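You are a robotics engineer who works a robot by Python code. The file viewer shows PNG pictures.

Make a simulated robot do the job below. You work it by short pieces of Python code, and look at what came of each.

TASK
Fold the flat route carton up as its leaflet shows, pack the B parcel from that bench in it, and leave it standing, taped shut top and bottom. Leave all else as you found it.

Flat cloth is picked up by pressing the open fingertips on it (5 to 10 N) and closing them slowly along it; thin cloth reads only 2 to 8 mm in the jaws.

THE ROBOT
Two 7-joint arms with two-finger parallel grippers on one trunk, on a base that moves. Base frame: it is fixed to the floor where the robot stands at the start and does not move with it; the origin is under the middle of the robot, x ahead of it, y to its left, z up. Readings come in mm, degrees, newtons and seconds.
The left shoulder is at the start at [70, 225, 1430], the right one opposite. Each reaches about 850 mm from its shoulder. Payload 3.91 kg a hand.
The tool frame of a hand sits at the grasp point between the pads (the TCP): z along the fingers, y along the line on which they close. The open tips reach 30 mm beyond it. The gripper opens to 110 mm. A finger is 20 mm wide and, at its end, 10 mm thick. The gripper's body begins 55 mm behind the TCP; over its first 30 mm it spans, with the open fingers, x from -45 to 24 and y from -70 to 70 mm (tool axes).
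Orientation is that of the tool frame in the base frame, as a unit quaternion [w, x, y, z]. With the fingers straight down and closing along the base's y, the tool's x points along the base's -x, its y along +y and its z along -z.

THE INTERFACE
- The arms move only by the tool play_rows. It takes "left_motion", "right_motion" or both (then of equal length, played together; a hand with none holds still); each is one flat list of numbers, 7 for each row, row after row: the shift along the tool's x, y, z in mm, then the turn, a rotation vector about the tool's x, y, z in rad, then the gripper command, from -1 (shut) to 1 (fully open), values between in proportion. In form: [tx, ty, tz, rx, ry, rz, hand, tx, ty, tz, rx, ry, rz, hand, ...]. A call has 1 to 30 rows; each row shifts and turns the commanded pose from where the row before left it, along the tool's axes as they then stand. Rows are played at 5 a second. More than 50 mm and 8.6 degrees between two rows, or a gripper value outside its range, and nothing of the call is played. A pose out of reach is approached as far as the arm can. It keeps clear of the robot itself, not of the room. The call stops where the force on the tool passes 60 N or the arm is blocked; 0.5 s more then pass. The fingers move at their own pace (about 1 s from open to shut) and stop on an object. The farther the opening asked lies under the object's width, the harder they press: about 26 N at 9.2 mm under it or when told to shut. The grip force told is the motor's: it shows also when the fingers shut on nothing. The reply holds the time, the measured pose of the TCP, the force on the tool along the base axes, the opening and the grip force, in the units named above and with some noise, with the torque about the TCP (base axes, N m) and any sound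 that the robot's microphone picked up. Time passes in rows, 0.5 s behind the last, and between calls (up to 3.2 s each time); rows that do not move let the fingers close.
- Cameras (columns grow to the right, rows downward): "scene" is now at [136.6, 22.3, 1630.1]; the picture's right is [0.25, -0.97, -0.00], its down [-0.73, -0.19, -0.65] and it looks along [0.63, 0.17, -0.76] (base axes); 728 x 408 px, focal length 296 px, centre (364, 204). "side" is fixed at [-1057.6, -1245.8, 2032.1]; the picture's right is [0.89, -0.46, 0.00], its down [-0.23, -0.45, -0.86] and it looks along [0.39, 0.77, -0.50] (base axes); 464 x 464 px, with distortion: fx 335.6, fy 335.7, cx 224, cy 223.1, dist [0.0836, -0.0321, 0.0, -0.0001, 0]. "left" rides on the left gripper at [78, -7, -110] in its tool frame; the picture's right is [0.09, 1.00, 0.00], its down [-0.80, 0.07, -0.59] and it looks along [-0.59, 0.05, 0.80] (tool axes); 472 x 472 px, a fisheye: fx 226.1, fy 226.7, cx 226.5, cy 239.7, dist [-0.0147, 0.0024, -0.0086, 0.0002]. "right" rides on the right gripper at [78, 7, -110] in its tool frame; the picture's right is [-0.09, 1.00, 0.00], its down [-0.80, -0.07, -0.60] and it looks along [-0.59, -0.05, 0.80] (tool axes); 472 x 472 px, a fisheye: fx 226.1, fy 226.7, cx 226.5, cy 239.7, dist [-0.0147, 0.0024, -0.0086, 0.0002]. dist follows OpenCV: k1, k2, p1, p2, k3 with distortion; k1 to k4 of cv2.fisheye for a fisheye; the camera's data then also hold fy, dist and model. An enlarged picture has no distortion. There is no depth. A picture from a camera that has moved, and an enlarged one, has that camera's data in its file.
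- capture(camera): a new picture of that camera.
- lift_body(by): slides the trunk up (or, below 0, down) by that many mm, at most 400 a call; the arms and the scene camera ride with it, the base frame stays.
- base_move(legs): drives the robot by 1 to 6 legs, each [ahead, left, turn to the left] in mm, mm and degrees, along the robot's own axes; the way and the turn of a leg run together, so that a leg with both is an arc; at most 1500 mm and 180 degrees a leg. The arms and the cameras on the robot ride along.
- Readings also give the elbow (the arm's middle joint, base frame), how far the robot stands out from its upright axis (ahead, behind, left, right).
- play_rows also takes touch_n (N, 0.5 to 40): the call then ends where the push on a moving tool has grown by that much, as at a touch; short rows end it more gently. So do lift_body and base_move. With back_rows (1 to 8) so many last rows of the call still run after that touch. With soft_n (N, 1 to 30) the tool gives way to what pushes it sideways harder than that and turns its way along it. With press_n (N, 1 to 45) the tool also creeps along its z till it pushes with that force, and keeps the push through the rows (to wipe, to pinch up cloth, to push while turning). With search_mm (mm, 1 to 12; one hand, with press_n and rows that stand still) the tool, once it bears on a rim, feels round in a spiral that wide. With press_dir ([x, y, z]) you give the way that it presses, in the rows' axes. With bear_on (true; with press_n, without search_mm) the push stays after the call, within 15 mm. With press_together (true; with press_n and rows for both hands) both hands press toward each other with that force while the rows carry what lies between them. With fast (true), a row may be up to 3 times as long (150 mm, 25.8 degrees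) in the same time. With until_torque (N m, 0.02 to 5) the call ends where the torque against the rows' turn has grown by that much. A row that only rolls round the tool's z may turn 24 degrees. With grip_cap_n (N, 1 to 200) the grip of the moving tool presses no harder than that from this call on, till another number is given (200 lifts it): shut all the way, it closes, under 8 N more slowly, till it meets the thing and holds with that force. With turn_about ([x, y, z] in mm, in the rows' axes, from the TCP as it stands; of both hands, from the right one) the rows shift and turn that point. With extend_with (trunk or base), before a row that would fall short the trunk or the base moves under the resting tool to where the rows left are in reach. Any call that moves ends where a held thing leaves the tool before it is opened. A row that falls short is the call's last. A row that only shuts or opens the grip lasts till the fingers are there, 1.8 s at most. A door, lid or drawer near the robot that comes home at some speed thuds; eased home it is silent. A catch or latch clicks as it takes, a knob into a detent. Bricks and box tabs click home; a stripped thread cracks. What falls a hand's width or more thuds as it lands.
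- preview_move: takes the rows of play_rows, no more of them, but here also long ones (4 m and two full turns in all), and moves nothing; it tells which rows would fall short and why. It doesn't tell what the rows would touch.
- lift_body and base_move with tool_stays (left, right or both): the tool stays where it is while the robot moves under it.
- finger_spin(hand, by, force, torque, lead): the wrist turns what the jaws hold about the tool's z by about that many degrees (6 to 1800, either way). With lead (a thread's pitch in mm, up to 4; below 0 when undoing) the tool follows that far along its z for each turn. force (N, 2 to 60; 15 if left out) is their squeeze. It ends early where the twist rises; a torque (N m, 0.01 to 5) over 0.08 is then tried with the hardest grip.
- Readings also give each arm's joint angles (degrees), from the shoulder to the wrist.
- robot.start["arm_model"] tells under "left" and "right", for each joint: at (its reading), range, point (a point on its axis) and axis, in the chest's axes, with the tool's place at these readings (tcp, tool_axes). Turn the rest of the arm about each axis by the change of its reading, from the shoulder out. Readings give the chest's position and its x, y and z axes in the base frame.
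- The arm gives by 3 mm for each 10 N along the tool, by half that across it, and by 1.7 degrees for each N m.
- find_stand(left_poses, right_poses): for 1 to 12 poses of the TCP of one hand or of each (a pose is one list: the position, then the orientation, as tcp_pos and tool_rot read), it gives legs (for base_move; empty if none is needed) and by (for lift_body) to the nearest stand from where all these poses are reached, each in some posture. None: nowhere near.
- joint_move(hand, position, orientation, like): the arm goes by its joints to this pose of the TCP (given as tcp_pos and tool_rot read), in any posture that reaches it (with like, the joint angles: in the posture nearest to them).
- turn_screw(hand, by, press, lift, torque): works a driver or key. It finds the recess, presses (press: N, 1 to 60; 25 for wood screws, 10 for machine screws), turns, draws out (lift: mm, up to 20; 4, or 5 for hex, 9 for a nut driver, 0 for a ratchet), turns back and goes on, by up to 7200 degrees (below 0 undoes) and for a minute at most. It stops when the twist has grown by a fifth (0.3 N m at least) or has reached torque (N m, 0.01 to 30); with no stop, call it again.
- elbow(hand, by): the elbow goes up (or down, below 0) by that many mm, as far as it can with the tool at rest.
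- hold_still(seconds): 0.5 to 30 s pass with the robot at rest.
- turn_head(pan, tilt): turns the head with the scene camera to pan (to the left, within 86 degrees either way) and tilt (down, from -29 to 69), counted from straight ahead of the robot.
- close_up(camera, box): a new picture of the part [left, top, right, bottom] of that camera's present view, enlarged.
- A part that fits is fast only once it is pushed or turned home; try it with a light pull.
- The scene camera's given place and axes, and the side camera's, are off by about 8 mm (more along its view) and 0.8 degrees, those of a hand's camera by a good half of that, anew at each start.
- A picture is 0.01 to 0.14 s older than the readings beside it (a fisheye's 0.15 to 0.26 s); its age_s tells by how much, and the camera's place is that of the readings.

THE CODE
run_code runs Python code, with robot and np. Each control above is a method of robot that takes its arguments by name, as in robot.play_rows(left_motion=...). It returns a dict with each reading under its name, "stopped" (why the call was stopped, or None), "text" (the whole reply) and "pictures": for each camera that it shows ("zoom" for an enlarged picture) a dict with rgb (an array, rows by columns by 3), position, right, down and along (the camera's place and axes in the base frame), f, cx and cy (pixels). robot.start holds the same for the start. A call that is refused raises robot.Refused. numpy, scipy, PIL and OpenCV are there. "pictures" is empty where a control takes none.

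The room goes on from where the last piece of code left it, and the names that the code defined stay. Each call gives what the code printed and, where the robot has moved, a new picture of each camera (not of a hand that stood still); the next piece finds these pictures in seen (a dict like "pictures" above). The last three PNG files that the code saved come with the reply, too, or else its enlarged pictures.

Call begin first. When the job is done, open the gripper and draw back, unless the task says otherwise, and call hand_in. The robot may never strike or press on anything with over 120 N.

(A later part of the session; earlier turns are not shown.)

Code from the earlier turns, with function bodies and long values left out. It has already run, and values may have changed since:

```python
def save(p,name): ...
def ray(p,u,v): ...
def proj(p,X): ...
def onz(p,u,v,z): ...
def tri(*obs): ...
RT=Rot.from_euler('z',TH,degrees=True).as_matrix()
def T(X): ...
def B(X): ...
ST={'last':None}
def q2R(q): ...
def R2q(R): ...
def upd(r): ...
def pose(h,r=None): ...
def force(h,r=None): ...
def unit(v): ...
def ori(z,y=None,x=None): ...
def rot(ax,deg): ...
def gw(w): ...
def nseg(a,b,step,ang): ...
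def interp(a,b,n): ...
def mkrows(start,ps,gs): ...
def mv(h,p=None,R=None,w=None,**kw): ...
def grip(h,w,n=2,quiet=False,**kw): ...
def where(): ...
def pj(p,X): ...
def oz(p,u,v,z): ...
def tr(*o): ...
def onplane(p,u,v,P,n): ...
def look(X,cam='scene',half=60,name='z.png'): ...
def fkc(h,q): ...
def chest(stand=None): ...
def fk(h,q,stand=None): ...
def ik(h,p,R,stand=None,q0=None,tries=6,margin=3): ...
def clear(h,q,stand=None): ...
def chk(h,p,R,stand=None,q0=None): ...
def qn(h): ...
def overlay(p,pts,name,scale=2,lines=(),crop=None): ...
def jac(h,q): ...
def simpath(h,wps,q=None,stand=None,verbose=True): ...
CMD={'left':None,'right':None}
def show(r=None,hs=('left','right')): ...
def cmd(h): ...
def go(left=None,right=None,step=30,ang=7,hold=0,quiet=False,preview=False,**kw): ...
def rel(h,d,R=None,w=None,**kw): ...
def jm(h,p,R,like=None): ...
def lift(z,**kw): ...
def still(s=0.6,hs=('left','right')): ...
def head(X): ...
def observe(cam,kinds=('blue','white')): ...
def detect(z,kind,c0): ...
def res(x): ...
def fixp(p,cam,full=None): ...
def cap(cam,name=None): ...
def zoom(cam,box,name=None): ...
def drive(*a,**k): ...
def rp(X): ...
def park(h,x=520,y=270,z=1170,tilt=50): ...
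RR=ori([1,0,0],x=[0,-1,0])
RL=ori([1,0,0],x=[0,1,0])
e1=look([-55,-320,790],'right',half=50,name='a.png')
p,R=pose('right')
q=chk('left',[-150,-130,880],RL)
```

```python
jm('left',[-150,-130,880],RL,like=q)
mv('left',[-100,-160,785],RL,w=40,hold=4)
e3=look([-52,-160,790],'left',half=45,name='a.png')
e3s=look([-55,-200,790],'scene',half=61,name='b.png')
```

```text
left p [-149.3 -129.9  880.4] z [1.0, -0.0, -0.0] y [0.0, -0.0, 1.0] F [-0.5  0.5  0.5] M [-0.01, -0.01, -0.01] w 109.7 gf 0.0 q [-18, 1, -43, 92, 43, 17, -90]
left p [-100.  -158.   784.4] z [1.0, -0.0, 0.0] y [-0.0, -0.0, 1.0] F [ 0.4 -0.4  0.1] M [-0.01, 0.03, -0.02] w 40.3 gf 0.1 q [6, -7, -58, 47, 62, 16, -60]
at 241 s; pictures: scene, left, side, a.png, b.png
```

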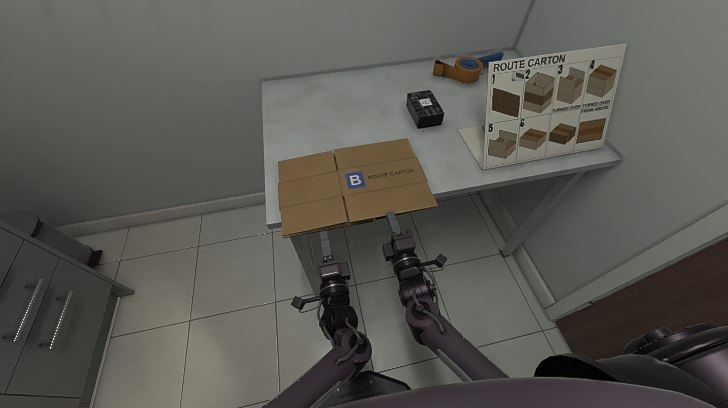

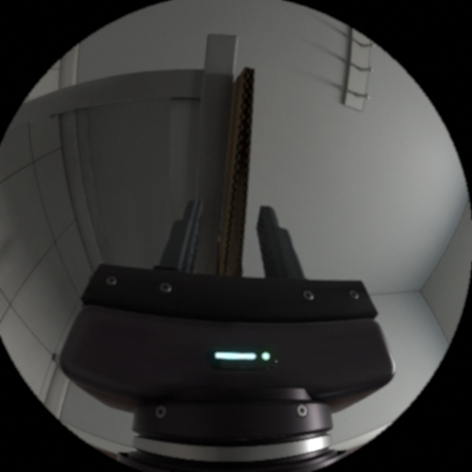

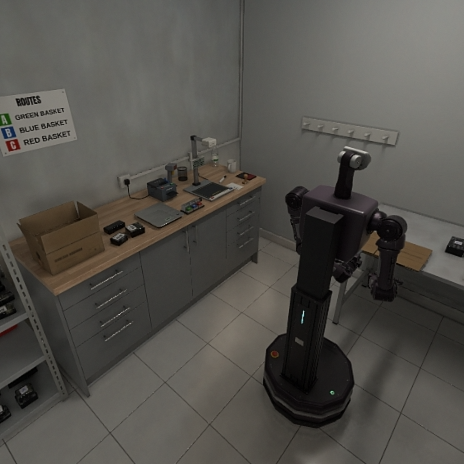

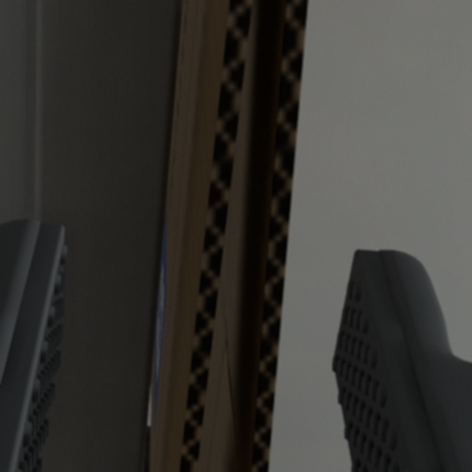

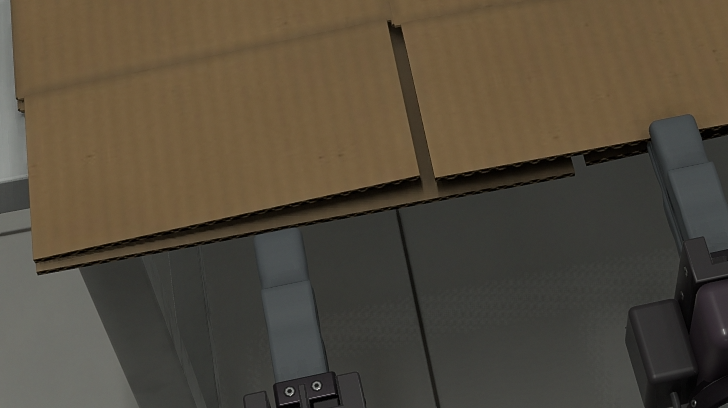

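```python
# edge lines: scene view gives a plane through each edge, the left camera gives rays
def plane_from(p,a,b):
    o,d1=ray(p,*a); _,d2=ray(p,*b); return T(o),RT.T@unit(np.cross(d1,d2))
Pb=plane_from(e3s,(36,273),(573,174)); Pt=plane_from(e3s,(34,261),(419,179))
print('bottom',[onplane(e3,u,v,*Pb) for u,v in((228,100),(212,250),(196,400))])
print('top',[onplane(e3,u,v,*Pt) for u,v in((289,100),(277,250),(264,400))])
print(pose('left')[0],onplane(e3,356,251,pose('left')[0]+[30,0,0],[1,0,0]))
```

```text
bottom [array([ -54. , -134.9,  785.9]), array([ -54.6, -159.4,  786.1]), array([ -55.2, -188.5,  786.3])]
top [array([ -50.7, -135.3,  795.3]), array([ -51.3, -160.2,  796.9]), array([ -51.9, -189.7,  798.6])]
[-100.  -158.   784.4] [ -70.  -149.7  805.8]
at 241 s; pictures: none, as the robot has not moved
```

```python
CMD['left']=None
go(left=[([-95,-160,769.5],RL),([-80.5,-160,769.5],RL)],step=4,hold=2)
go(left=([-80,-160,762],RL),right=([-81.5,-340,811],RR),step=2,hold=3)
e3=look([-52,-160,790],'left',half=45,name='a.png')
e3s=look([-55,-230,790],'scene',half=61,name='b.png')
```

```text
left p [ -81.3 -163.   769.3] z [1.0, 0.0, 0.0] y [-0.0, 0.0, 1.0] F [0.2 0.3 0.8] M [-0.01, -0.01, -0.03] w 40.3 gf 0.1 q [33, -10, -141, 26, 69, -61, -7]
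left p [ -80.4 -163.9  762.6] z [1.0, 0.0, -0.0] y [0.0, 0.0, 1.0] F [ 0.  -0.4  1.5] M [-0.01, -0.01, 0.01] w 40.5 gf 1.0 q [34, -10, -146, 25, 64, -65, 0]
right p [ -82.6 -339.7  811.4] z [1.0, -0.0, 0.0] y [0.0, 0.0, -1.0] F [ 0.9 -1.3 -2. ] M [-0.04, 0.06, -0.04] w 2.5 gf 26.0 q [-13, 10, -22, 81, 26, 22, -75]
at 248 s; pictures: scene, right, left, side, a.png, b.png
```

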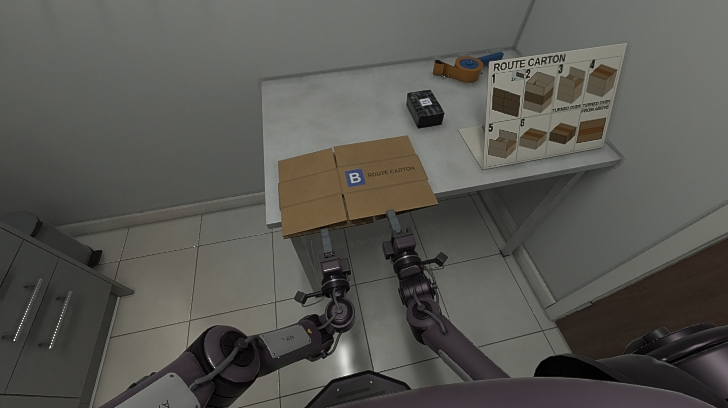

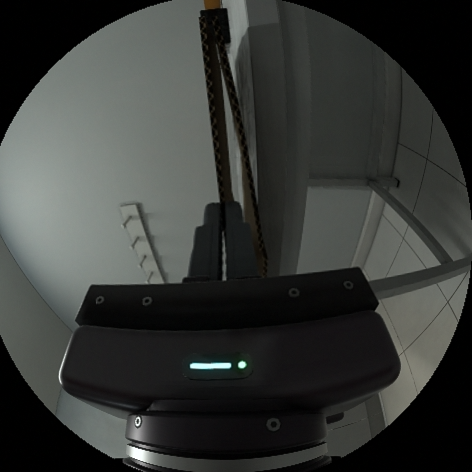

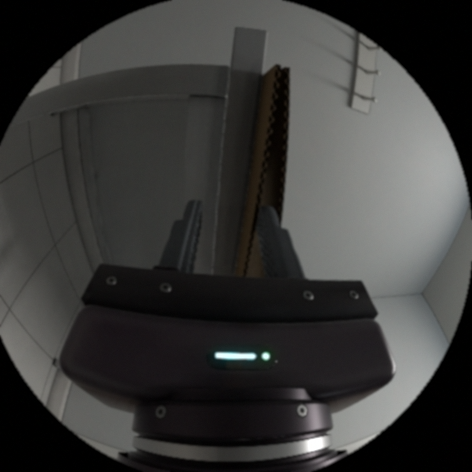

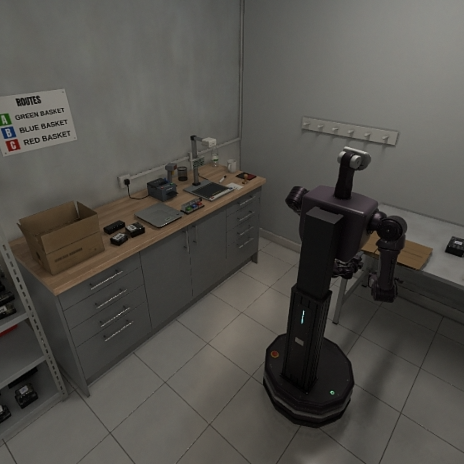

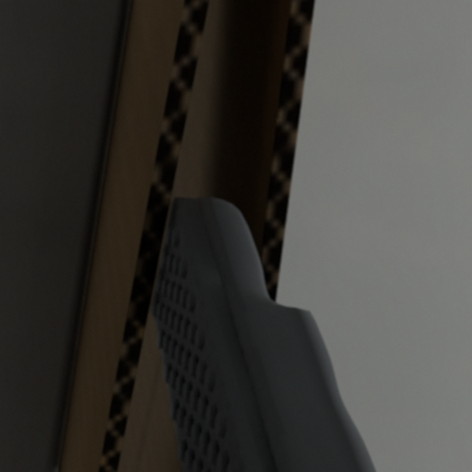

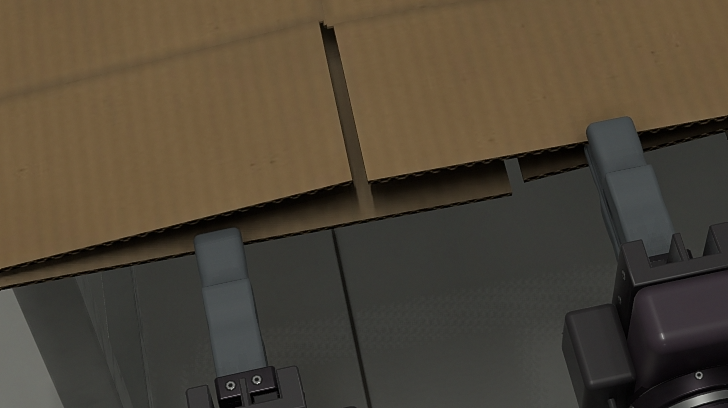

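```python
go(left=[([-78,-162,762.5],RL),([-65,-162,763],RL)],right=[([-81.5,-340,817],RR),([-81.5,-340,817],RR)],step=3,hold=2)
lift(1190,tool_stays='both'); still()
e3s=look([-55,-230,790],'scene',half=70,name='b.png')
```

```text
left p [ -65.4 -163.8  762.4] z [1.0, 0.0, -0.0] y [0.0, 0.0, 1.0] F [-0.2 -0.   0.4] M [0.0, -0.04, 0.03] w 40.6 gf 0.3 q [35, -11, -146, 23, 59, -65, 5]
right p [ -81.7 -341.   818. ] z [1.0, -0.0, 0.0] y [0.0, 0.0, -1.0] F [ 1.   0.7 -1.5] M [-0.03, 0.07, -0.05] w 2.5 gf 26.4 q [-14, 11, -22, 82, 26, 21, -76]
at (array([-596.8, -151.2]), -0.1999999999999993, 1191.9) None
left p [ -65.4 -163.6  762.5] z [1.0, 0.0, -0.0] y [0.0, 0.0, 1.0] F [ 0.3 -0.8 -0.7] M [-0.01, -0.02, 0.04] w 40.4 gf 0.4 q [50, -6, -147, 50, 83, -74, -22]
right p [ -82.  -340.3  818.3] z [1.0, 0.0, 0.0] y [0.0, 0.0, -1.0] F [ 0.3 -0.8 -1.1] M [-0.02, 0.06, 0.06] w 2.5 gf 25.9 q [-18, 15, -21, 100, 25, 9, -79]
at 252 s; pictures: scene, right, left, side, b.png
```

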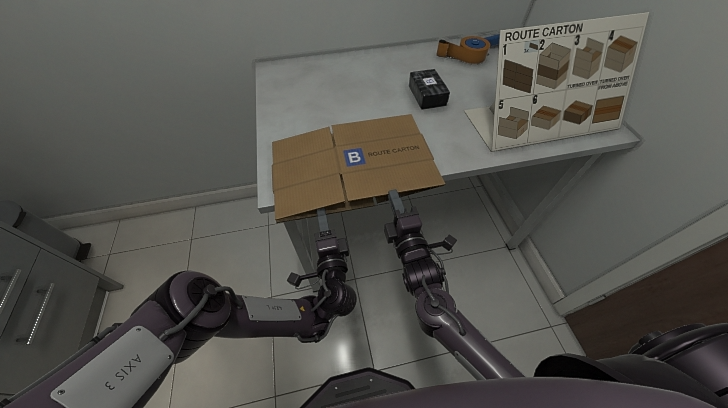

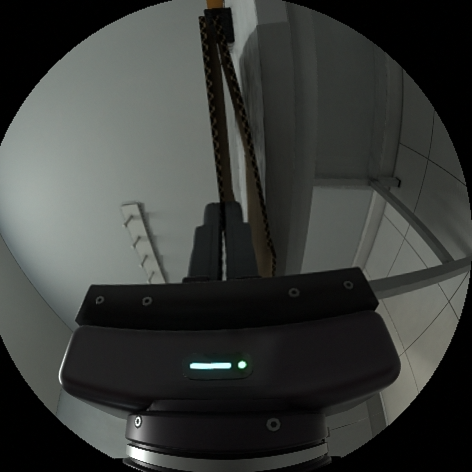

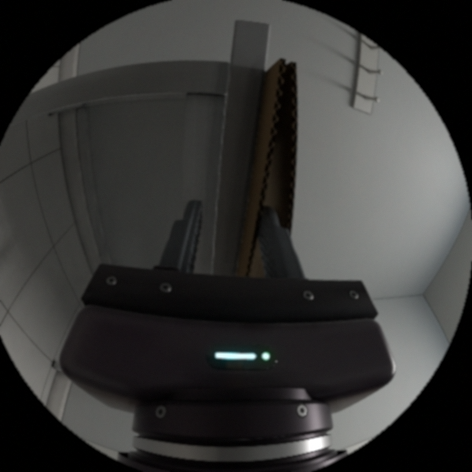

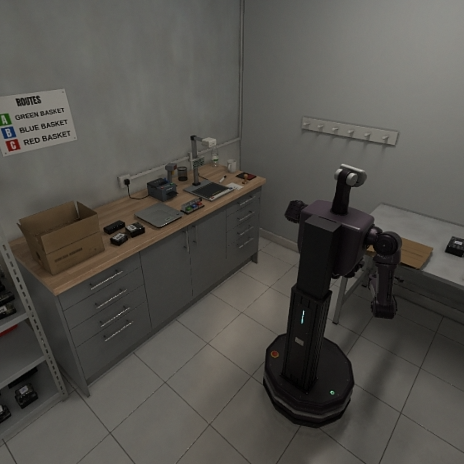

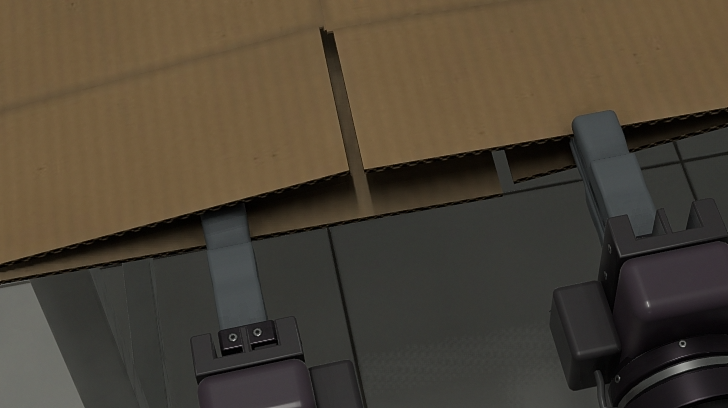

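```python
def elb(h,by):
    upd(robot.elbow(hand=h,by=by)); CMD[h]=None; print(T(ST['last'][h+'_elbow'])); show(hs=(h,))
print(T(ST['last']['left_elbow']))
elb('left',-100)
```

```text
[-306.5   33.3  986.1]
[-311.3   37.   985.8]
left p [ -65.4 -163.6  762.7] z [1.0, 0.0, 0.0] y [-0.0, 0.0, 1.0] F [-0.3 -1.1  1.1] M [0.03, -0.01, 0.02] w 40.4 gf 0.7 q [50, -5, -145, 51, 84, -72, -24]
   !! ['left hand out of reach, approached as far as the arm can: row 1']
at 252 s; pictures: scene, side
```

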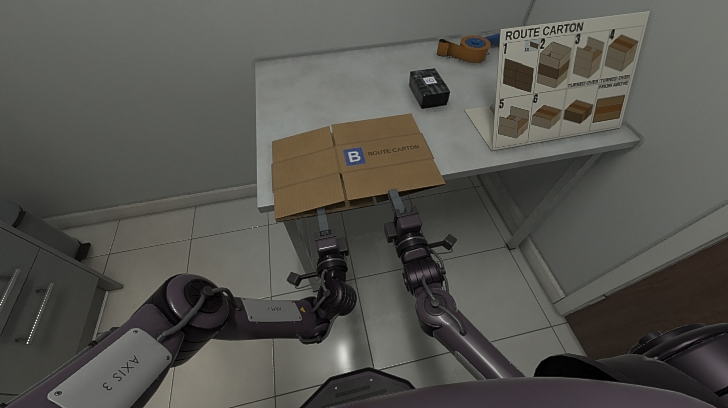

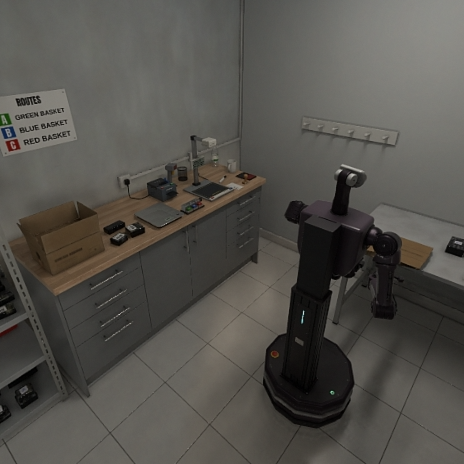

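```python
RL2=rot([0,0,1],-25)@RL
tip=np.array([-25,-165,763.]); p=tip-30*RL2[:,2]
simpath('left',[(p,RL2)])
r=mv('left',p,RL2,step=5,ang=3,hold=1)
elb('left',-100)
```

```text
sim left err 0.0 q [58, 9, -147, 63, 73, -42, -9] elb [-286.2  106.  1016.7] {'leaf': 486, 'table': 23, 'wall': 718} lim [112, 20, 0, 52, 2, 47, 151]
left p [ -50.3 -152.5  763. ] z [0.91, -0.42, -0.0] y [0.0, 0.0, 1.0] F [-0.  -0.1 -0.1] M [-0.01, 0.04, -0.01] w 40.3 gf 0.0 q [54, 12, -137, 65, 72, -35, -16]
[-463.9  147.8  905.8]
left p [ -53.  -153.6  762.8] z [0.91, -0.42, -0.0] y [0.0, 0.0, 1.0] F [-0.1  0.2  0. ] M [-0.02, -0.04, -0.03] w 40.3 gf 0.0 q [11, 17, -59, 75, 33, 10, -62]
at 257 s; pictures: scene, left, side
```

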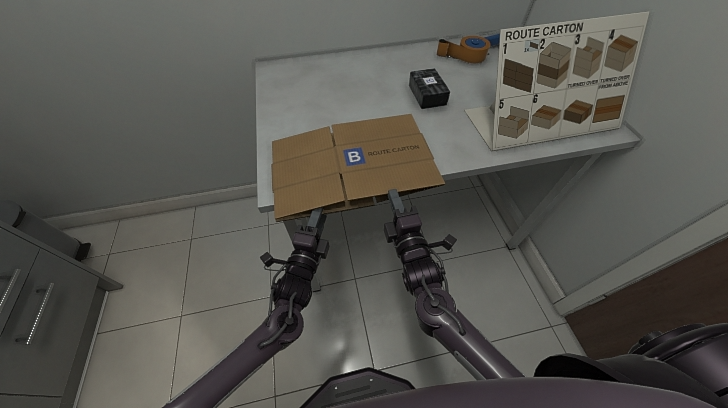

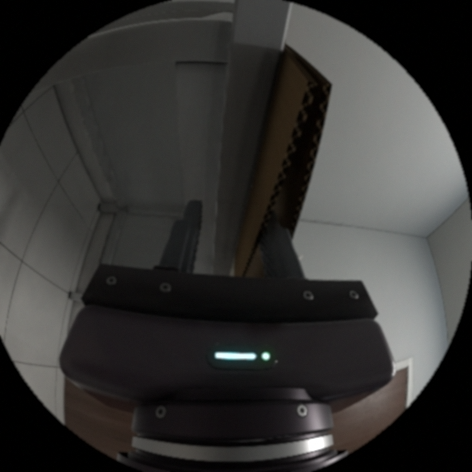

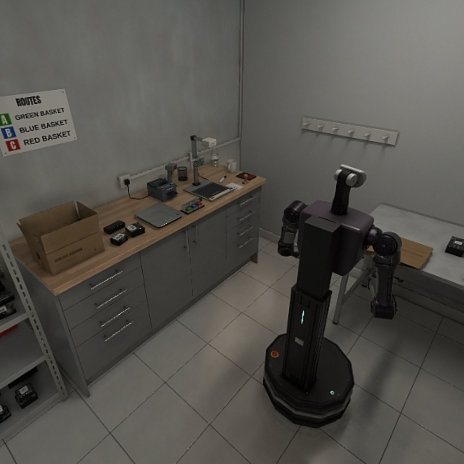

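```python
tip=np.array([-11,-162,763.]); p=tip-30*RL2[:,2]
mv('left',p,RL2,step=4,quiet=True)
mv('left',p+[0,0,6],RL2,step=3,quiet=True)
grip('left',24,n=2,quiet=True)
mv('left',p+[0,0,16],RL2,step=3,quiet=True)
grip('left',0,n=3)
still()
e3s=look([-55,-230,790],'scene',half=90,name='b.png')
```

```text
left p [ -38.3 -149.8  781.5] z [0.91, -0.42, 0.01] y [-0.01, 0.0, 1.0] F [-0.6 -0.7  3.3] M [-0.02, -0.1, 0.01] w 2.9 gf 26.3 q [12, 18, -58, 77, 32, 8, -62]
left p [ -38.3 -149.8  781.5] z [0.91, -0.42, 0.01] y [-0.01, 0.0, 1.0] F [0.1 0.1 3. ] M [0.02, -0.15, -0.02] w 2.9 gf 26.3 q [12, 18, -58, 77, 32, 8, -62]
right p [ -83.6 -340.8  817.8] z [1.0, -0.0, 0.0] y [0.0, 0.0, -1.0] F [-0.5  0.  -2. ] M [-0.01, 0.02, 0.03] w 2.5 gf 26.2 q [-18, 15, -21, 100, 25, 8, -79]
at 264 s; pictures: scene, left, side, b.png
```

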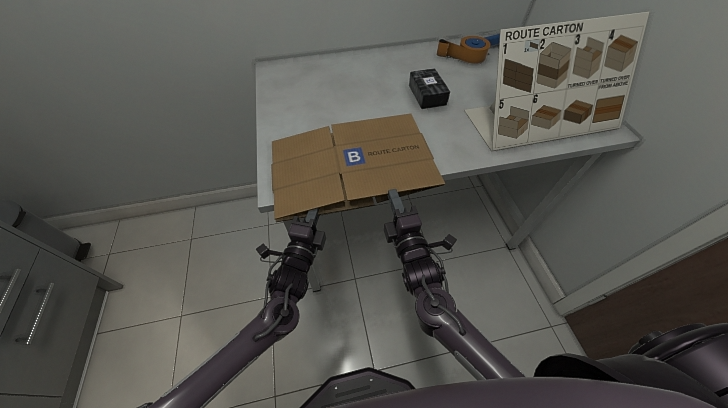

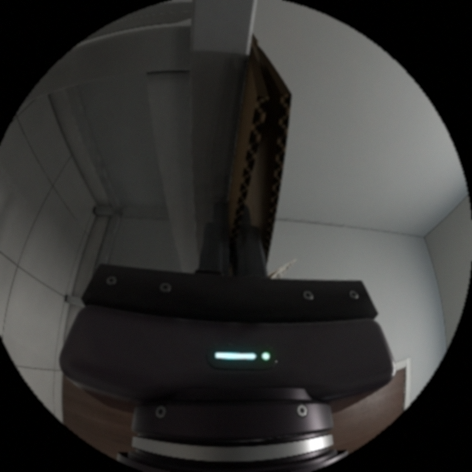

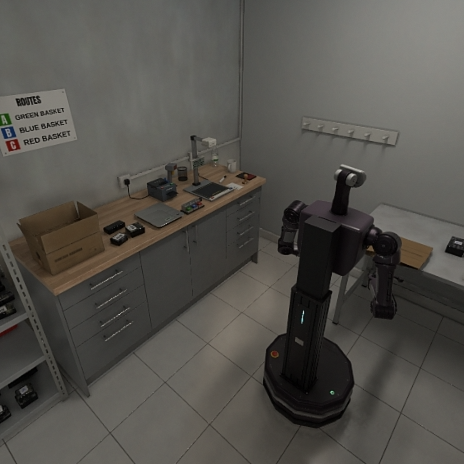

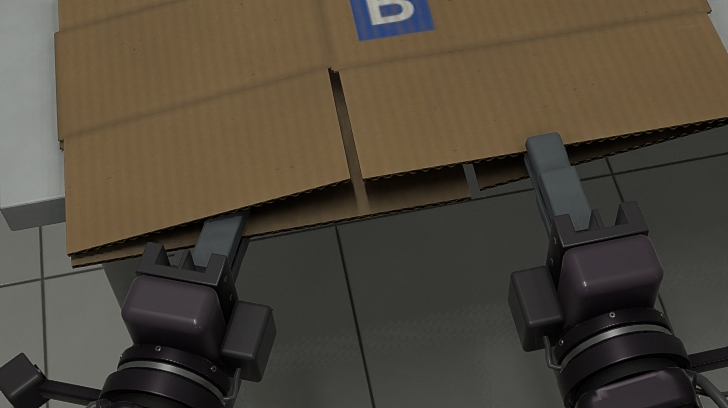

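```python
CMD['right']=None
mv('right',[-82,-338,826],RR,step=3,quiet=True)
grip('right',14,n=2,quiet=True)
RR2=rot([0,0,1],25)@RR
tip=np.array([-5,-345,830.]); p=tip-30*RR2[:,2]
go(right=[([-65,-338,829],RR),(p,RR2)],step=5,ang=3,hold=1)
mv('right',p+[0,0,-4],RR2,step=3,quiet=True)
grip('right',0,n=3)
still()
e3s=look([-35,-230,800],'scene',half=110,name='b.png')
```

```text
right p [ -30.6 -356.3  829.4] z [0.9, 0.43, -0.0] y [-0.01, 0.0, -1.0] F [ 0.2  0.9 -1.3] M [-0.01, 0.04, -0.02] w 13.8 gf 0.4 q [-6, 32, -18, 93, -1, 16, -62]
right p [ -30.5 -356.6  826.8] z [0.9, 0.43, -0.01] y [-0.01, 0.0, -1.0] F [-1.   1.2 -0.7] M [-0.11, 0.03, 0.1] w 3.0 gf 25.3 q [-6, 32, -18, 92, -1, 16, -62]
left p [ -38.2 -149.3  780.8] z [0.91, -0.42, 0.01] y [-0.01, 0.0, 1.0] F [ 1.  -1.1  3.8] M [-0.01, -0.16, 0.15] w 2.9 gf 26.1 q [12, 18, -58, 77, 32, 8, -62]
right p [ -30.3 -356.7  827. ] z [0.9, 0.43, -0.01] y [-0.01, 0.0, -1.0] F [-0.8  1.4  0. ] M [-0.08, 0.09, 0.08] w 3.0 gf 25.8 q [-6, 32, -18, 92, -1, 16, -62]
at 272 s; pictures: scene, right, side, b.png
```

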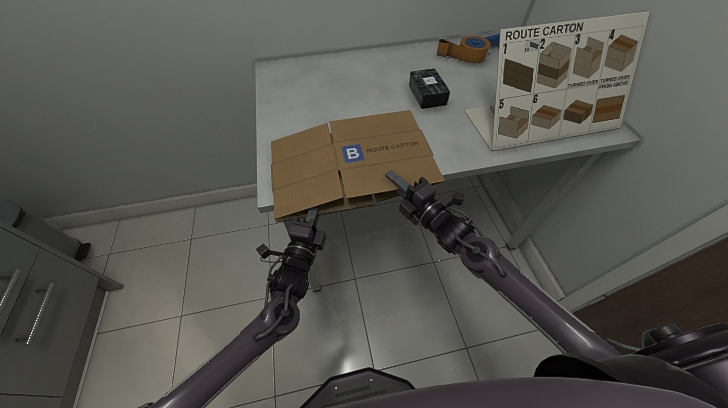

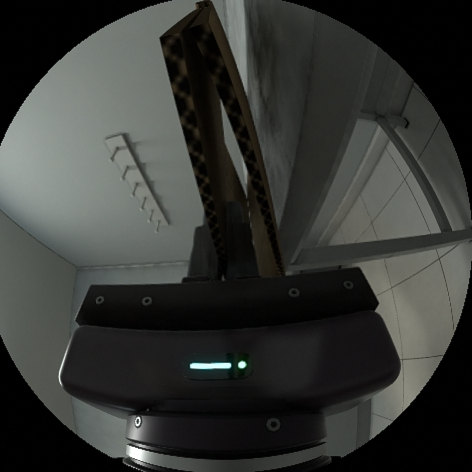

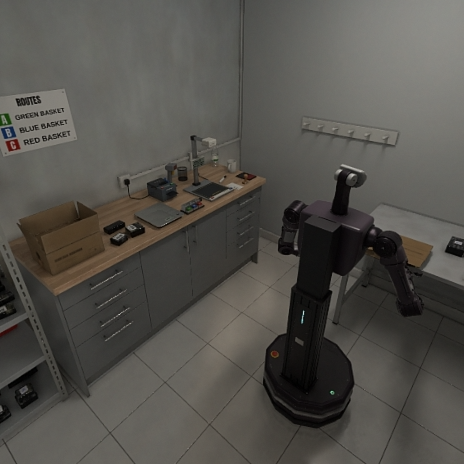

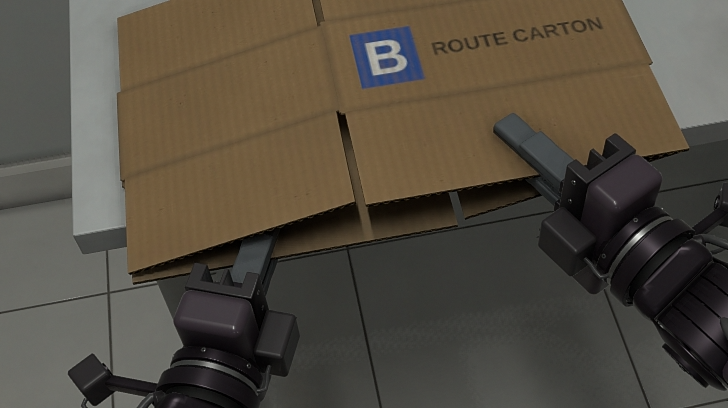

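```python
CMD['right']=None; CMD['left']=None
pR0,RRg=cmd('right'); pL0,RLg=cmd('left')
Wd_=177.; th0=np.arcsin((pR0[2]-pL0[2]-3)/Wd_); ey=unit([0.022,1,0])
def arc(th): t=np.radians(th); return pR0+ey*Wd_*(np.cos(th0)-np.cos(t))+np.array([0,0,Wd_*(np.sin(t)-np.sin(th0))])
simpath('right',[(arc(t),RRg) for t in range(20,131,10)])
for a,b in ((18,35),(40,60),(65,90)):
    r=go(right=[(arc(t),RRg) for t in np.linspace(a,b,6)],step=10,hold=3)
    show(hs=('left',))
    if r['bad'] or np.linalg.norm(force('right'))>12: break
```

```text
sim right err 0.0 q [8, 2, -42, 92, 16, -9, -85] elb [-475.4 -375.1  895.7] {'leaf': 210, 'table': 32, 'wall': 507} lim [60, 25, 105, 34, 68, 100, 87]
right p [ -31.3 -331.1  884.7] z [0.91, 0.42, -0.0] y [-0.0, 0.0, -1.0] F [ 0.2 -1.3  0. ] M [-0.13, 0.05, -0.07] w 3.0 gf 26.2 q [-7, 33, -17, 103, -1, 6, -61]
left p [ -38.3 -148.5  780.8] z [0.91, -0.42, 0.01] y [-0.01, 0.0, 1.0] F [-0.3  0.5  3.9] M [-0.01, -0.16, 0.04] w 2.9 gf 26.1 q [12, 18, -58, 77, 32, 9, -62]
right p [ -29.3 -273.3  938.6] z [0.91, 0.42, 0.01] y [0.01, 0.0, -1.0] F [ 0.5 -2.2  2.1] M [-0.09, -0.1, 0.03] w 3.0 gf 26.0 q [-4, 29, -21, 111, 0, -6, -65]
left p [ -38.3 -148.3  780.9] z [0.91, -0.42, 0.01] y [-0.01, 0.0, 1.0] F [0.1 1.4 4. ] M [0.0, -0.13, 0.01] w 2.9 gf 26.3 q [12, 18, -58, 77, 32, 8, -62]
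right p [ -28.8 -185.6  964.9] z [0.91, 0.42, 0.01] y [0.01, 0.0, -1.0] F [-1.2 -0.7  5.2] M [-0.03, -0.27, -0.06] w 3.0 gf 25.8 q [2, 18, -31, 110, 6, -14, -76]
left p [ -38.3 -148.3  781. ] z [0.91, -0.42, 0.0] y [-0.0, 0.0, 1.0] F [0.7 1.9 2.7] M [-0.01, -0.03, 0.0] w 2.9 gf 25.9 q [12, 18, -58, 77, 32, 8, -62]
at 282 s; pictures: scene, right, side
```

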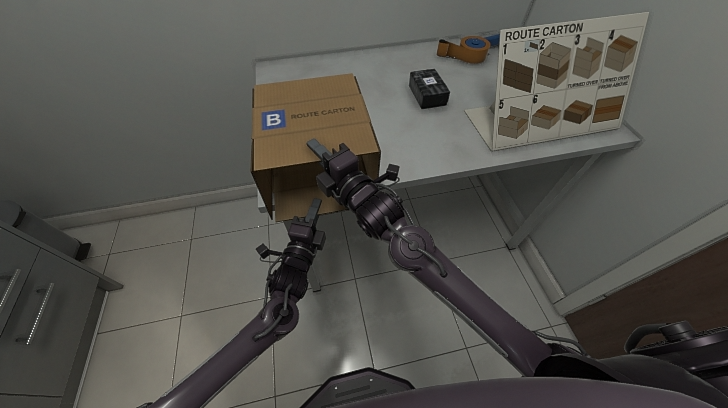

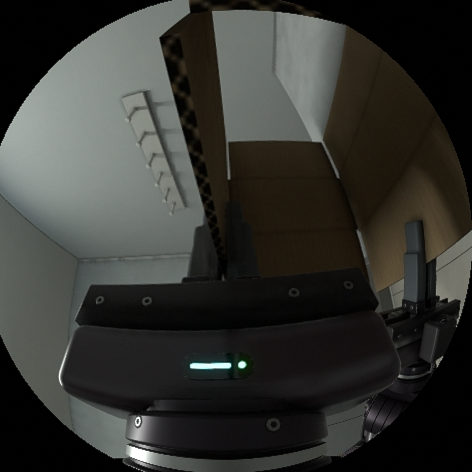

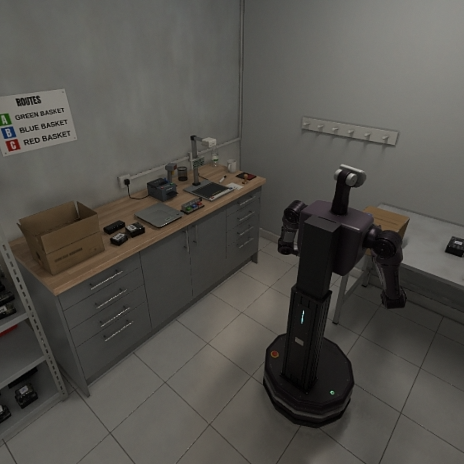

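```python
Wd_=180.; th0=np.arcsin((pR0[2]-pL0[2]-3)/Wd_)
def meas(s=3,hs=('left','right')):
    r=upd(robot.hold_still(seconds=s))
    for h in hs: print('  ',h,pose(h)[0],'F',np.round(force(h),2).tolist(),'M',np.round(RT.T@np.array(r[h+'_moment']),3).tolist())
mv('right',arc(90),RRg,step=3,quiet=True); meas()
for a,b in ((95,110),(113,125)):
    r=go(right=[(arc(t),RRg) for t in np.linspace(a,b,5)],step=10,quiet=True); meas()
    if r['bad'] or np.linalg.norm(force('right'))>12: break
show()
```

```text
left [ -38.3 -148.9  782. ] F [0.3, 0.2, 3.4] M [-0.002, -0.032, 0.04]
   right [ -27.3 -182.2  966. ] F [-0.44, -1.33, 3.5] M [-0.054, -0.183, -0.06]
   left [ -38.2 -148.9  781.9] F [1.44, -0.7, 3.3] M [0.008, -0.112, 0.05]
   right [ -25.3 -117.6  954.4] F [-2.33, 0.64, 3.0] M [-0.052, -0.206, -0.15]
   left [ -38.2 -148.9  781.9] F [1.26, -0.09, 2.6] M [0.02, -0.084, 0.04]
   right [-25.3 -77.1 932.7] F [-2.73, 1.77, 3.5] M [-0.002, -0.215, -0.11]
left p [ -38.2 -148.9  781.9] z [0.91, -0.42, 0.01] y [-0.01, 0.0, 1.0] F [ 1.3 -0.1  2.6] M [0.02, -0.08, 0.04] w 2.9 gf 25.8 q [12, 18, -58, 77, 32, 8, -62]
right p [-25.3 -77.1 932.7] z [0.91, 0.42, 0.01] y [0.01, 0.0, -1.0] F [-2.7  1.8  3.5] M [-0.0, -0.22, -0.11] w 3.0 gf 25.9 q [7, 4, -42, 96, 16, -10, -86]
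at 295 s; pictures: scene, right, side
```

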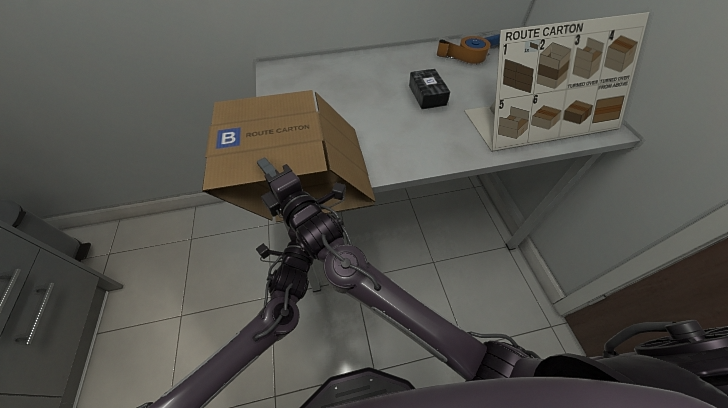

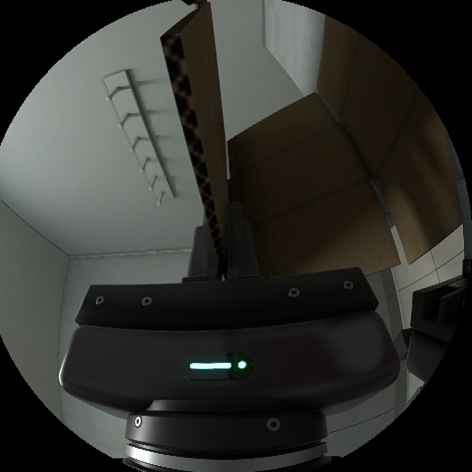

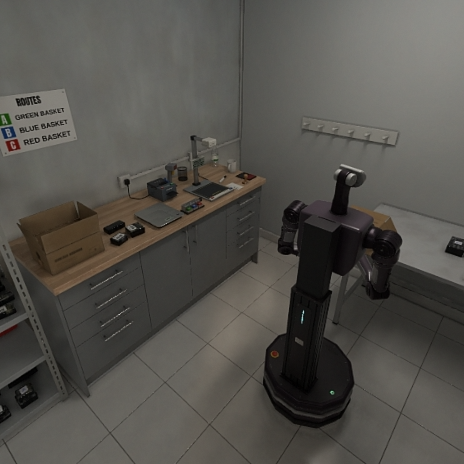

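```python
for a,b in ((122,110),(107,100),(98,90)):
    r=go(right=[(arc(t)-[1.5,0,0],RRg) for t in np.linspace(a,b,4)],step=10,quiet=True); meas()
rq=cap('right')
```

```text
left [ -38.2 -148.9  782. ] F [0.63, -0.04, 3.4] M [-0.005, 0.013, 0.06]
   right [ -26.9 -118.5  954.2] F [0.1, 1.04, 3.8] M [0.002, -0.206, -0.08]
   left [ -38.4 -149.   782.1] F [1.04, 0.43, 4.0] M [0.024, -0.021, 0.04]
   right [ -27.  -148.8  962.5] F [0.16, 0.91, 4.1] M [0.017, -0.169, -0.02]
   left [ -38.4 -149.   782.1] F [0.23, -0.75, 3.8] M [0.0, 0.0, 0.03]
   right [ -29.  -181.   964.8] F [1.24, -0.4, 3.8] M [-0.014, -0.243, 0.05]
at 309 s; pictures: scene, right, side
```

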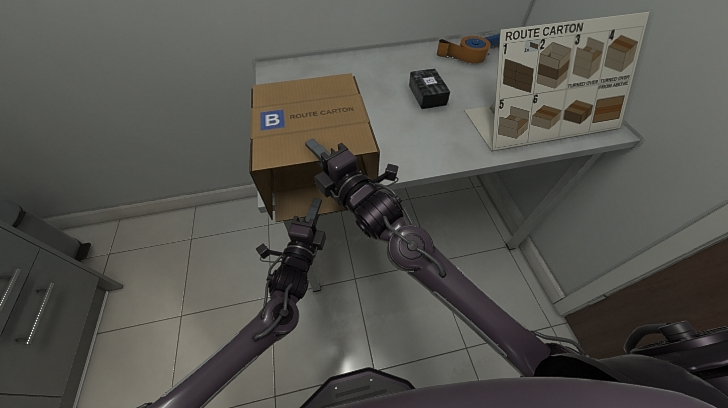

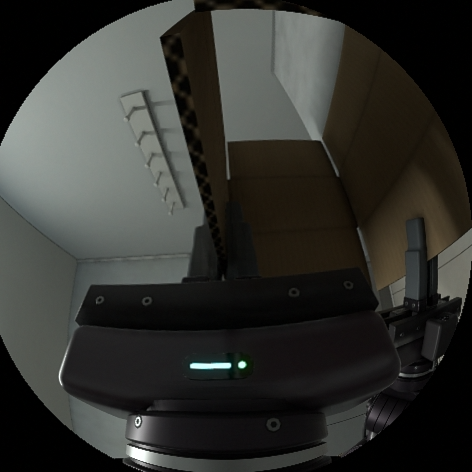

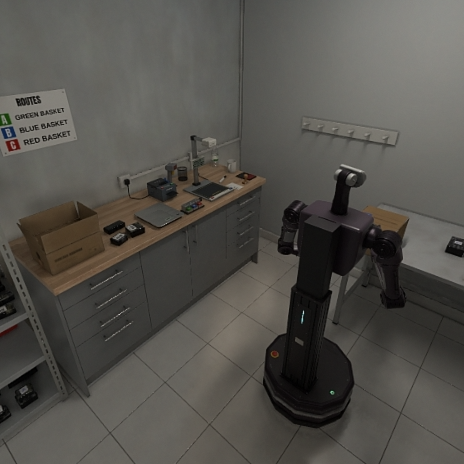

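```python
C0=np.array([86.5,-173,874.]); HL=cmd('left'); HR=cmd('right')
def held(C,ang,yaw=0):
    Rr=rot([0,0,1],yaw)@rot([0,1,0],ang)
    return [(np.array(C,float)+Rr@(p-C0),Rr@R) for p,R in (HL,HR)]
def simboth(seq,qs,st):
    return [simpath(h,[held(*s)[i] for s in seq],q=qs[i],stand=st) for i,h in enumerate(('left','right'))]
qs=[qn('left'),qn('right')]
qs=simboth([([86.5,-173,965],a) for a in (0,15,30)],qs,(-597,-151,0,1283))
qs=simboth([([86.5,-173,965],30)],qs,(-450,-151,0,1440))
qs=simboth([([86.5,-173,965],a) for a in (45,60)],qs,(-450,-151,0,1440))
qs=simboth([([170,-200,965],60)],qs,(-300,-178,0,1440))
qs=simboth([([170,-200,960],75),([170,-200,935],90),([170,-200,922],90)],qs,(-300,-178,0,1440))
```

```text
sim left err 0.1 q [12, 27, -48, 107, 5, -38, -46] elb [-458.4  198.1 1019.7] {'leaf': 493, 'table': 61, 'wall': 704} lim [77, 40, 89, 37, 53, 77, 111]
sim right err 0.1 q [24, 5, -15, 102, -35, -55, -44] elb [-391.1 -396.2 1017.8] {'leaf': 398, 'table': 194, 'wall': 585} lim [69, 28, 116, 33, 49, 60, 97]
sim left err 0.0 q [-5, 28, -63, 97, 30, -14, -58] elb [-398.9  199.7 1168.1] {'leaf': 499, 'table': 135, 'wall': 602} lim [61, 51, 84, 37, 54, 79, 114]
sim right err 0.0 q [-8, 21, -31, 116, -1, -36, -61] elb [-407.  -473.6 1156.5] {'leaf': 389, 'table': 262, 'wall': 502} lim [58, 29, 116, 28, 51, 61, 111]
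sim left err 0.1 q [-2, 27, -39, 116, -25, -54, -21] elb [-377.6  197.  1166.5] {'leaf': 511, 'table': 147, 'wall': 710} lim [61, 50, 85, 28, 57, 61, 117]
sim right err 0.0 q [17, -5, -3, 93, -64, -68, -25] elb [-276.1 -349.8 1160.9] {'leaf': 365, 'table': 271, 'wall': 545} lim [61, 18, 119, 29, 20, 47, 118]
sim left err 0.0 q [-7, 35, -50, 124, -6, -55, -29] elb [-253.4  206.6 1186.9] {'leaf': 464, 'table': 199, 'wall': 577} lim [59, 52, 97, 20, 63, 60, 143]
sim right err 0.0 q [6, -7, -3, 107, -71, -71, -20] elb [-182.6 -365.1 1146.5] {'leaf': 306, 'table': 282, 'wall': 412} lim [72, 16, 144, 37, 13, 44, 148]
sim left err 0.2 q [34, 28, -53, 104, -80, -31, 50] elb [ -69.6  174.  1223.5] {'leaf': 467, 'table': 209, 'wall': 538} lim [56, 35, 93, 20, 1, 50, 120]
sim right err 10.5 q [36, -16, 21, 55, -76, -90, -22] elb [ -49.1 -327.6 1215.7] {'leaf': 276, 'table': 207, 'wall': 354} lim [78, 0, 120, 45, 0, 18, 150]
at 309 s; pictures: none, as the robot has not moved
```

```python
for st in ((-300,-178,0,1440),(-260,-178,0,1440),(-330,-120,0,1440)):
  for ang in (45,70,90):
    H=held([150,-200,965 if ang<90 else 925],ang)
    print(st,ang); chk('left',*H[0],st); chk('right',*H[1],st)
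```

```text
(-300, -178, 0, 1440) 45
left [  -4.  -176.3  987.2] err 0.0 [-28, 26, -48, 118, 21, -29, -69] elbow [-352.1  166.4 1191.4] {'leaf': 474, 'table': 162, 'wall': 674}
right [ 132.6 -209.  1109.4] err 0.0 [1, 34, -37, 125, -19, -51, -25] elbow [-214.  -563.4 1186.3] {'leaf': 334, 'table': 284, 'wall': 476}
(-300, -178, 0, 1440) 70
left [  19.8 -176.3 1050.3] err 0.0 [6, 34, -46, 125, -52, -58, 18] elbow [-192.6  202.1 1186.7] {'leaf': 478, 'table': 222, 'wall': 620}
right [ 195.2 -209.  1103.3] err 0.0 [48, 35, -58, 102, -65, -29, 37] elbow [ -37.6 -563.  1277.5] {'leaf': 280, 'table': 275, 'wall': 443}
(-300, -178, 0, 1440) 90
left [  56.8 -176.3 1049.7] err 0.0 [48, 35, -73, 110, -68, -23, 58] elbow [ -39.1  204.9 1275.3] {'leaf': 471, 'table': 221, 'wall': 558}
right [ 239.8 -209.  1039.5] err 0.0 [62, 22, -73, 66, -69, -5, 35] elbow [  20.6 -499.9 1312.3] {'leaf': 291, 'table': 210, 'wall': 374}
(-260, -178, 0, 1440) 45
left [  -4.  -176.3  987.2] err 0.0 [-36, 26, -48, 120, 24, -24, -75] elbow [-345.8  164.  1209.1] {'leaf': 474, 'table': 162, 'wall': 674}
right [ 132.6 -209.  1109.4] err 0.0 [-7, 36, -39, 131, -7, -52, -35] elbow [-209.4 -571.2 1191. ] {'leaf': 334, 'table': 284, 'wall': 468}
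(-260, -178, 0, 1440) 70
left [  19.8 -176.3 1050.3] err 0.0 [-15, 29, -37, 131, -36, -64, -9] elbow [-247.9  181.5 1177.4] {'leaf': 478, 'table': 222, 'wall': 620}
right [ 195.2 -209.  1103.3] err 0.0 [44, 38, -58, 110, -65, -32, 41] elbow [ -14.  -576.5 1272.4] {'leaf': 257, 'table': 275, 'wall': 443}
(-260, -178, 0, 1440) 90
left [  56.8 -176.3 1049.7] err 0.0 [45, 37, -74, 117, -68, -28, 61] elbow [ -12.3  213.6 1268.9] {'leaf': 471, 'table': 220, 'wall': 558}
right [ 239.8 -209.  1039.5] err 0.0 [58, 27, -71, 78, -69, -9, 40] elbow [  41.9 -525.3 1299. ] {'leaf': 259, 'table': 210, 'wall': 374}
(-330, -120, 0, 1440) 45
left [  -4.  -176.3  987.2] err 0.0 [-16, 19, -57, 110, 27, -34, -69] elbow [-334.4  185.  1159.5] {'leaf': 474, 'table': 162, 'wall': 674}
right [ 132.6 -209.  1109.4] err 0.0 [2, 41, -28, 123, -31, -42, -14] elbow [-237.6 -537.2 1209.9] {'leaf': 334, 'table': 284, 'wall': 502}
(-330, -120, 0, 1440) 70
left [  19.8 -176.3 1050.3] err 0.0 [-11, 6, -34, 117, -30, -72, -30] elbow [-304.   126.8 1143.3] {'leaf': 478, 'table': 222, 'wall': 620}
right [ 195.2 -209.  1103.3] err 0.0 [47, 40, -53, 97, -66, -23, 29] elbow [ -81.7 -527.5 1284.9] {'leaf': 317, 'table': 275, 'wall': 443}
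(-330, -120, 0, 1440) 90
left [  56.8 -176.3 1049.7] err 0.0 [54, 24, -77, 99, -67, -22, 60] elbow [ -31.5  207.5 1280.2] {'leaf': 471, 'table': 221, 'wall': 558}
right [ 239.8 -209.  1039.5] err 0.0 [65, 25, -75, 58, -70, 1, 27] elbow [  -7.5 -454.3 1327. ] {'leaf': 303, 'table': 210, 'wall': 374}
at 309 s; pictures: none, as the robot has not moved
```

```python
lift(where()[2]+90)
meas(1.5)
HL=cmd('left'); HR=cmd('right'); dz=HL[0][2]-782; C0=np.array([86.5,-173,874.+dz]); print(C0)
def both(seq,**kw): return go(left=[held(*s)[0] for s in seq],right=[held(*s)[1] for s in seq],**kw)
both([(C0,a) for a in np.arange(5,36,5)],step=15,ang=3,hold=2)
```

```text
at (array([-596.8, -151.2]), -0.1999999999999993, 1279.3) None
   left [ -38.6 -149.3  869.7] F [0.61, 0.18, 0.1] M [0.065, 0.027, 0.03]
   right [ -28.4 -181.  1053.3] F [-0.73, -0.46, -0.9] M [-0.005, 0.013, -0.05]
[  86.5 -173.   961.7]
left p [ -69.5 -148.4  958.2] z [0.75, -0.42, -0.52] y [0.57, 0.0, 0.82] F [-1.7 -0.1 -1.3] M [0.07, 0.1, -0.05] w 2.9 gf 26.1 q [12, 27, -44, 111, -4, -45, -40]
right p [  43.1 -180.4 1102.1] z [0.74, 0.42, -0.52] y [-0.57, 0.01, -0.82] F [ 1.4 -0.3  0.1] M [-0.07, -0.08, 0.01] w 3.0 gf 26.3 q [27, 0, -10, 100, -44, -61, -41]
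at 316 s; pictures: scene, right, left, side
```

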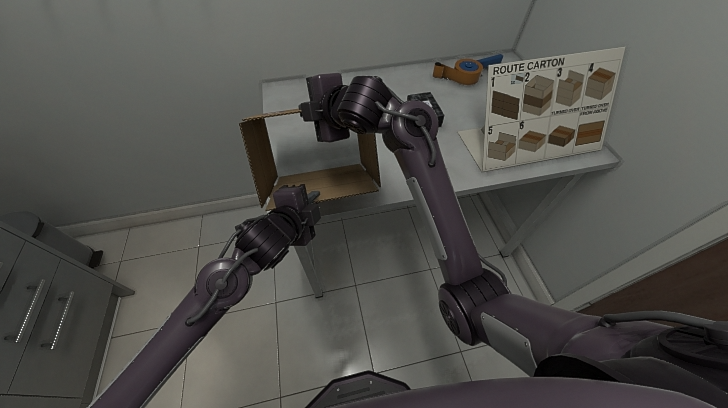

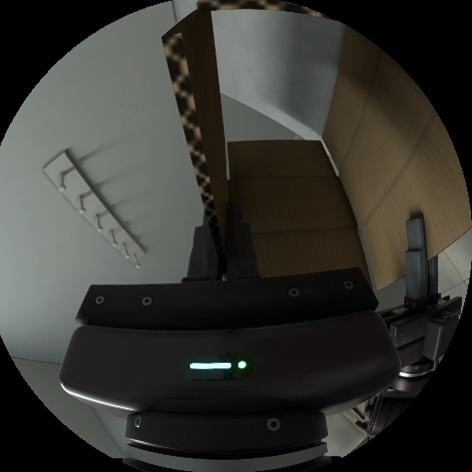

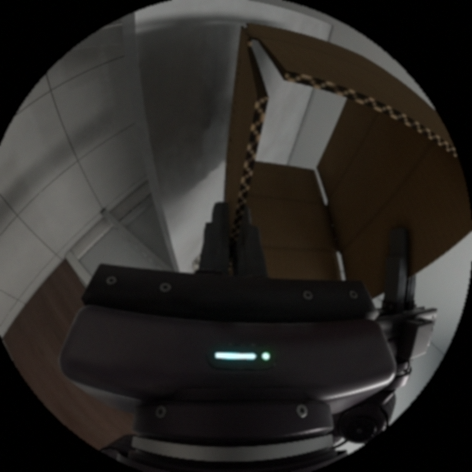

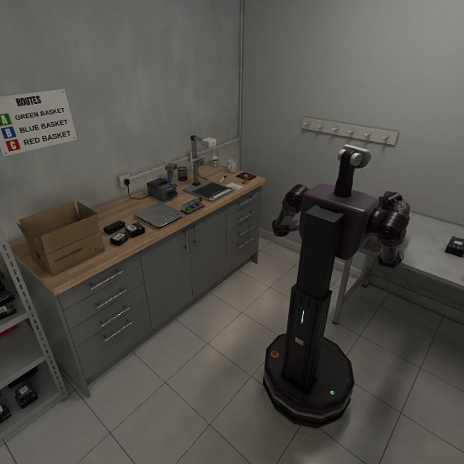

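```python
lift(1435,tool_stays='both')
drive(-440,-151,tool_stays='both')
show()
elb('right',50); elb('left',30)
```

```text
at (array([-596.8, -151.2]), -0.1999999999999993, 1435.0) None
at (array([-441.2, -146.7]), 0.10000000000000142, 1435.5) None
left p [ -68.8 -148.1  957.3] z [0.75, -0.42, -0.52] y [0.57, -0.0, 0.82] F [-1.1 -0.9 -3. ] M [0.1, 0.14, -0.02] w 2.9 gf 25.9 q [-8, 30, -61, 104, 28, -21, -58]
right p [  45.5 -181.  1102.8] z [0.74, 0.42, -0.52] y [-0.57, 0.0, -0.82] F [0.6 0.5 0.2] M [-0.03, -0.04, -0.02] w 3.0 gf 26.0 q [-8, 18, -28, 118, -7, -43, -57]
[-320.5 -547.4 1195.6]
right p [  44.3 -181.3 1102.7] z [0.75, 0.42, -0.52] y [-0.57, 0.01, -0.82] F [0.5 0.2 0.1] M [-0.07, -0.03, -0.1] w 3.0 gf 26.3 q [9, 38, -48, 118, 0, -42, -36]
[-290.   239.1 1194.8]
left p [ -69.1 -148.3  957.2] z [0.75, -0.42, -0.52] y [0.57, -0.0, 0.82] F [-1.1  0.1 -0.8] M [0.09, 0.04, 0.02] w 2.9 gf 26.3 q [19, 36, -94, 103, 43, -29, -40]
at 325 s; pictures: scene, side
```

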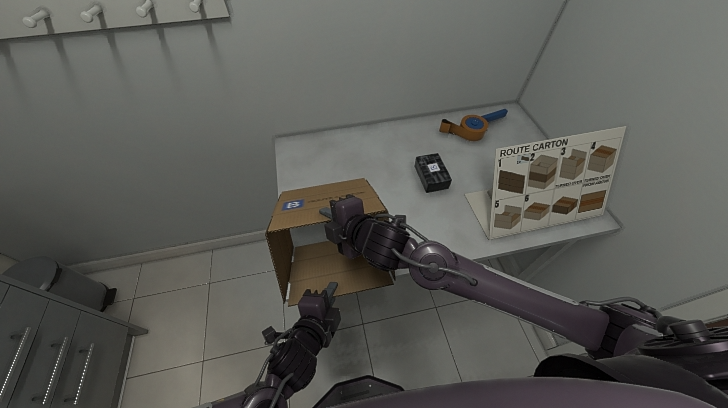

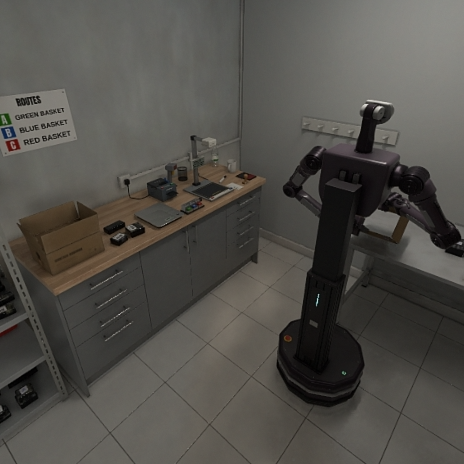

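```python
a0=where()[1]; m0=(pose('left')[0]+pose('right')[0])/2
drive(-330,-197); upd(robot.hold_still(seconds=0.6))
yaw=where()[1]-a0; m1=(pose('left')[0]+pose('right')[0])/2
H=held([0,0,0],35,yaw); Cn=m1-(H[0][0]+H[1][0])/2; print(Cn,yaw)
seq=[(Cn,a,yaw) for a in np.arange(40,66,5)]
simboth(seq,[qn('left'),qn('right')],None)
both(seq,step=15,ang=3,hold=2)
```

```text
at (array([-328.6, -197. ]), -0.29999999999999716, 1434.7) None
[ 198.6 -223.5  961.4] -0.3999999999999986
sim left err 0.1 q [25, 38, -60, 116, -43, -48, 20] elb [-146.   196.5 1215.6] {'leaf': 441, 'table': 138, 'wall': 583} lim [86, 61, 54, 27, 41, 66, 135]
sim right err 0.0 q [32, 15, -26, 88, -72, -49, 8] elb [ -92.  -493.  1198.7] {'leaf': 282, 'table': 274, 'wall': 413} lim [77, 38, 101, 27, 12, 66, 142]
left p [  62.3 -199.7 1035.5] z [0.38, -0.42, -0.82] y [0.91, -0.01, 0.42] F [-1.2 -0.3 -0.8] M [0.0, 0.05, 0.01] w 2.9 gf 25.8 q [24, 38, -60, 117, -42, -49, 19]
right p [ 232.2 -232.8 1104. ] z [0.39, 0.42, -0.82] y [-0.9, 0.01, -0.43] F [ 1.3  0.2 -0.5] M [-0.01, 0.01, 0.0] w 3.0 gf 26.4 q [31, 16, -26, 90, -72, -49, 9]
at 332 s; pictures: scene, right, left, side
```

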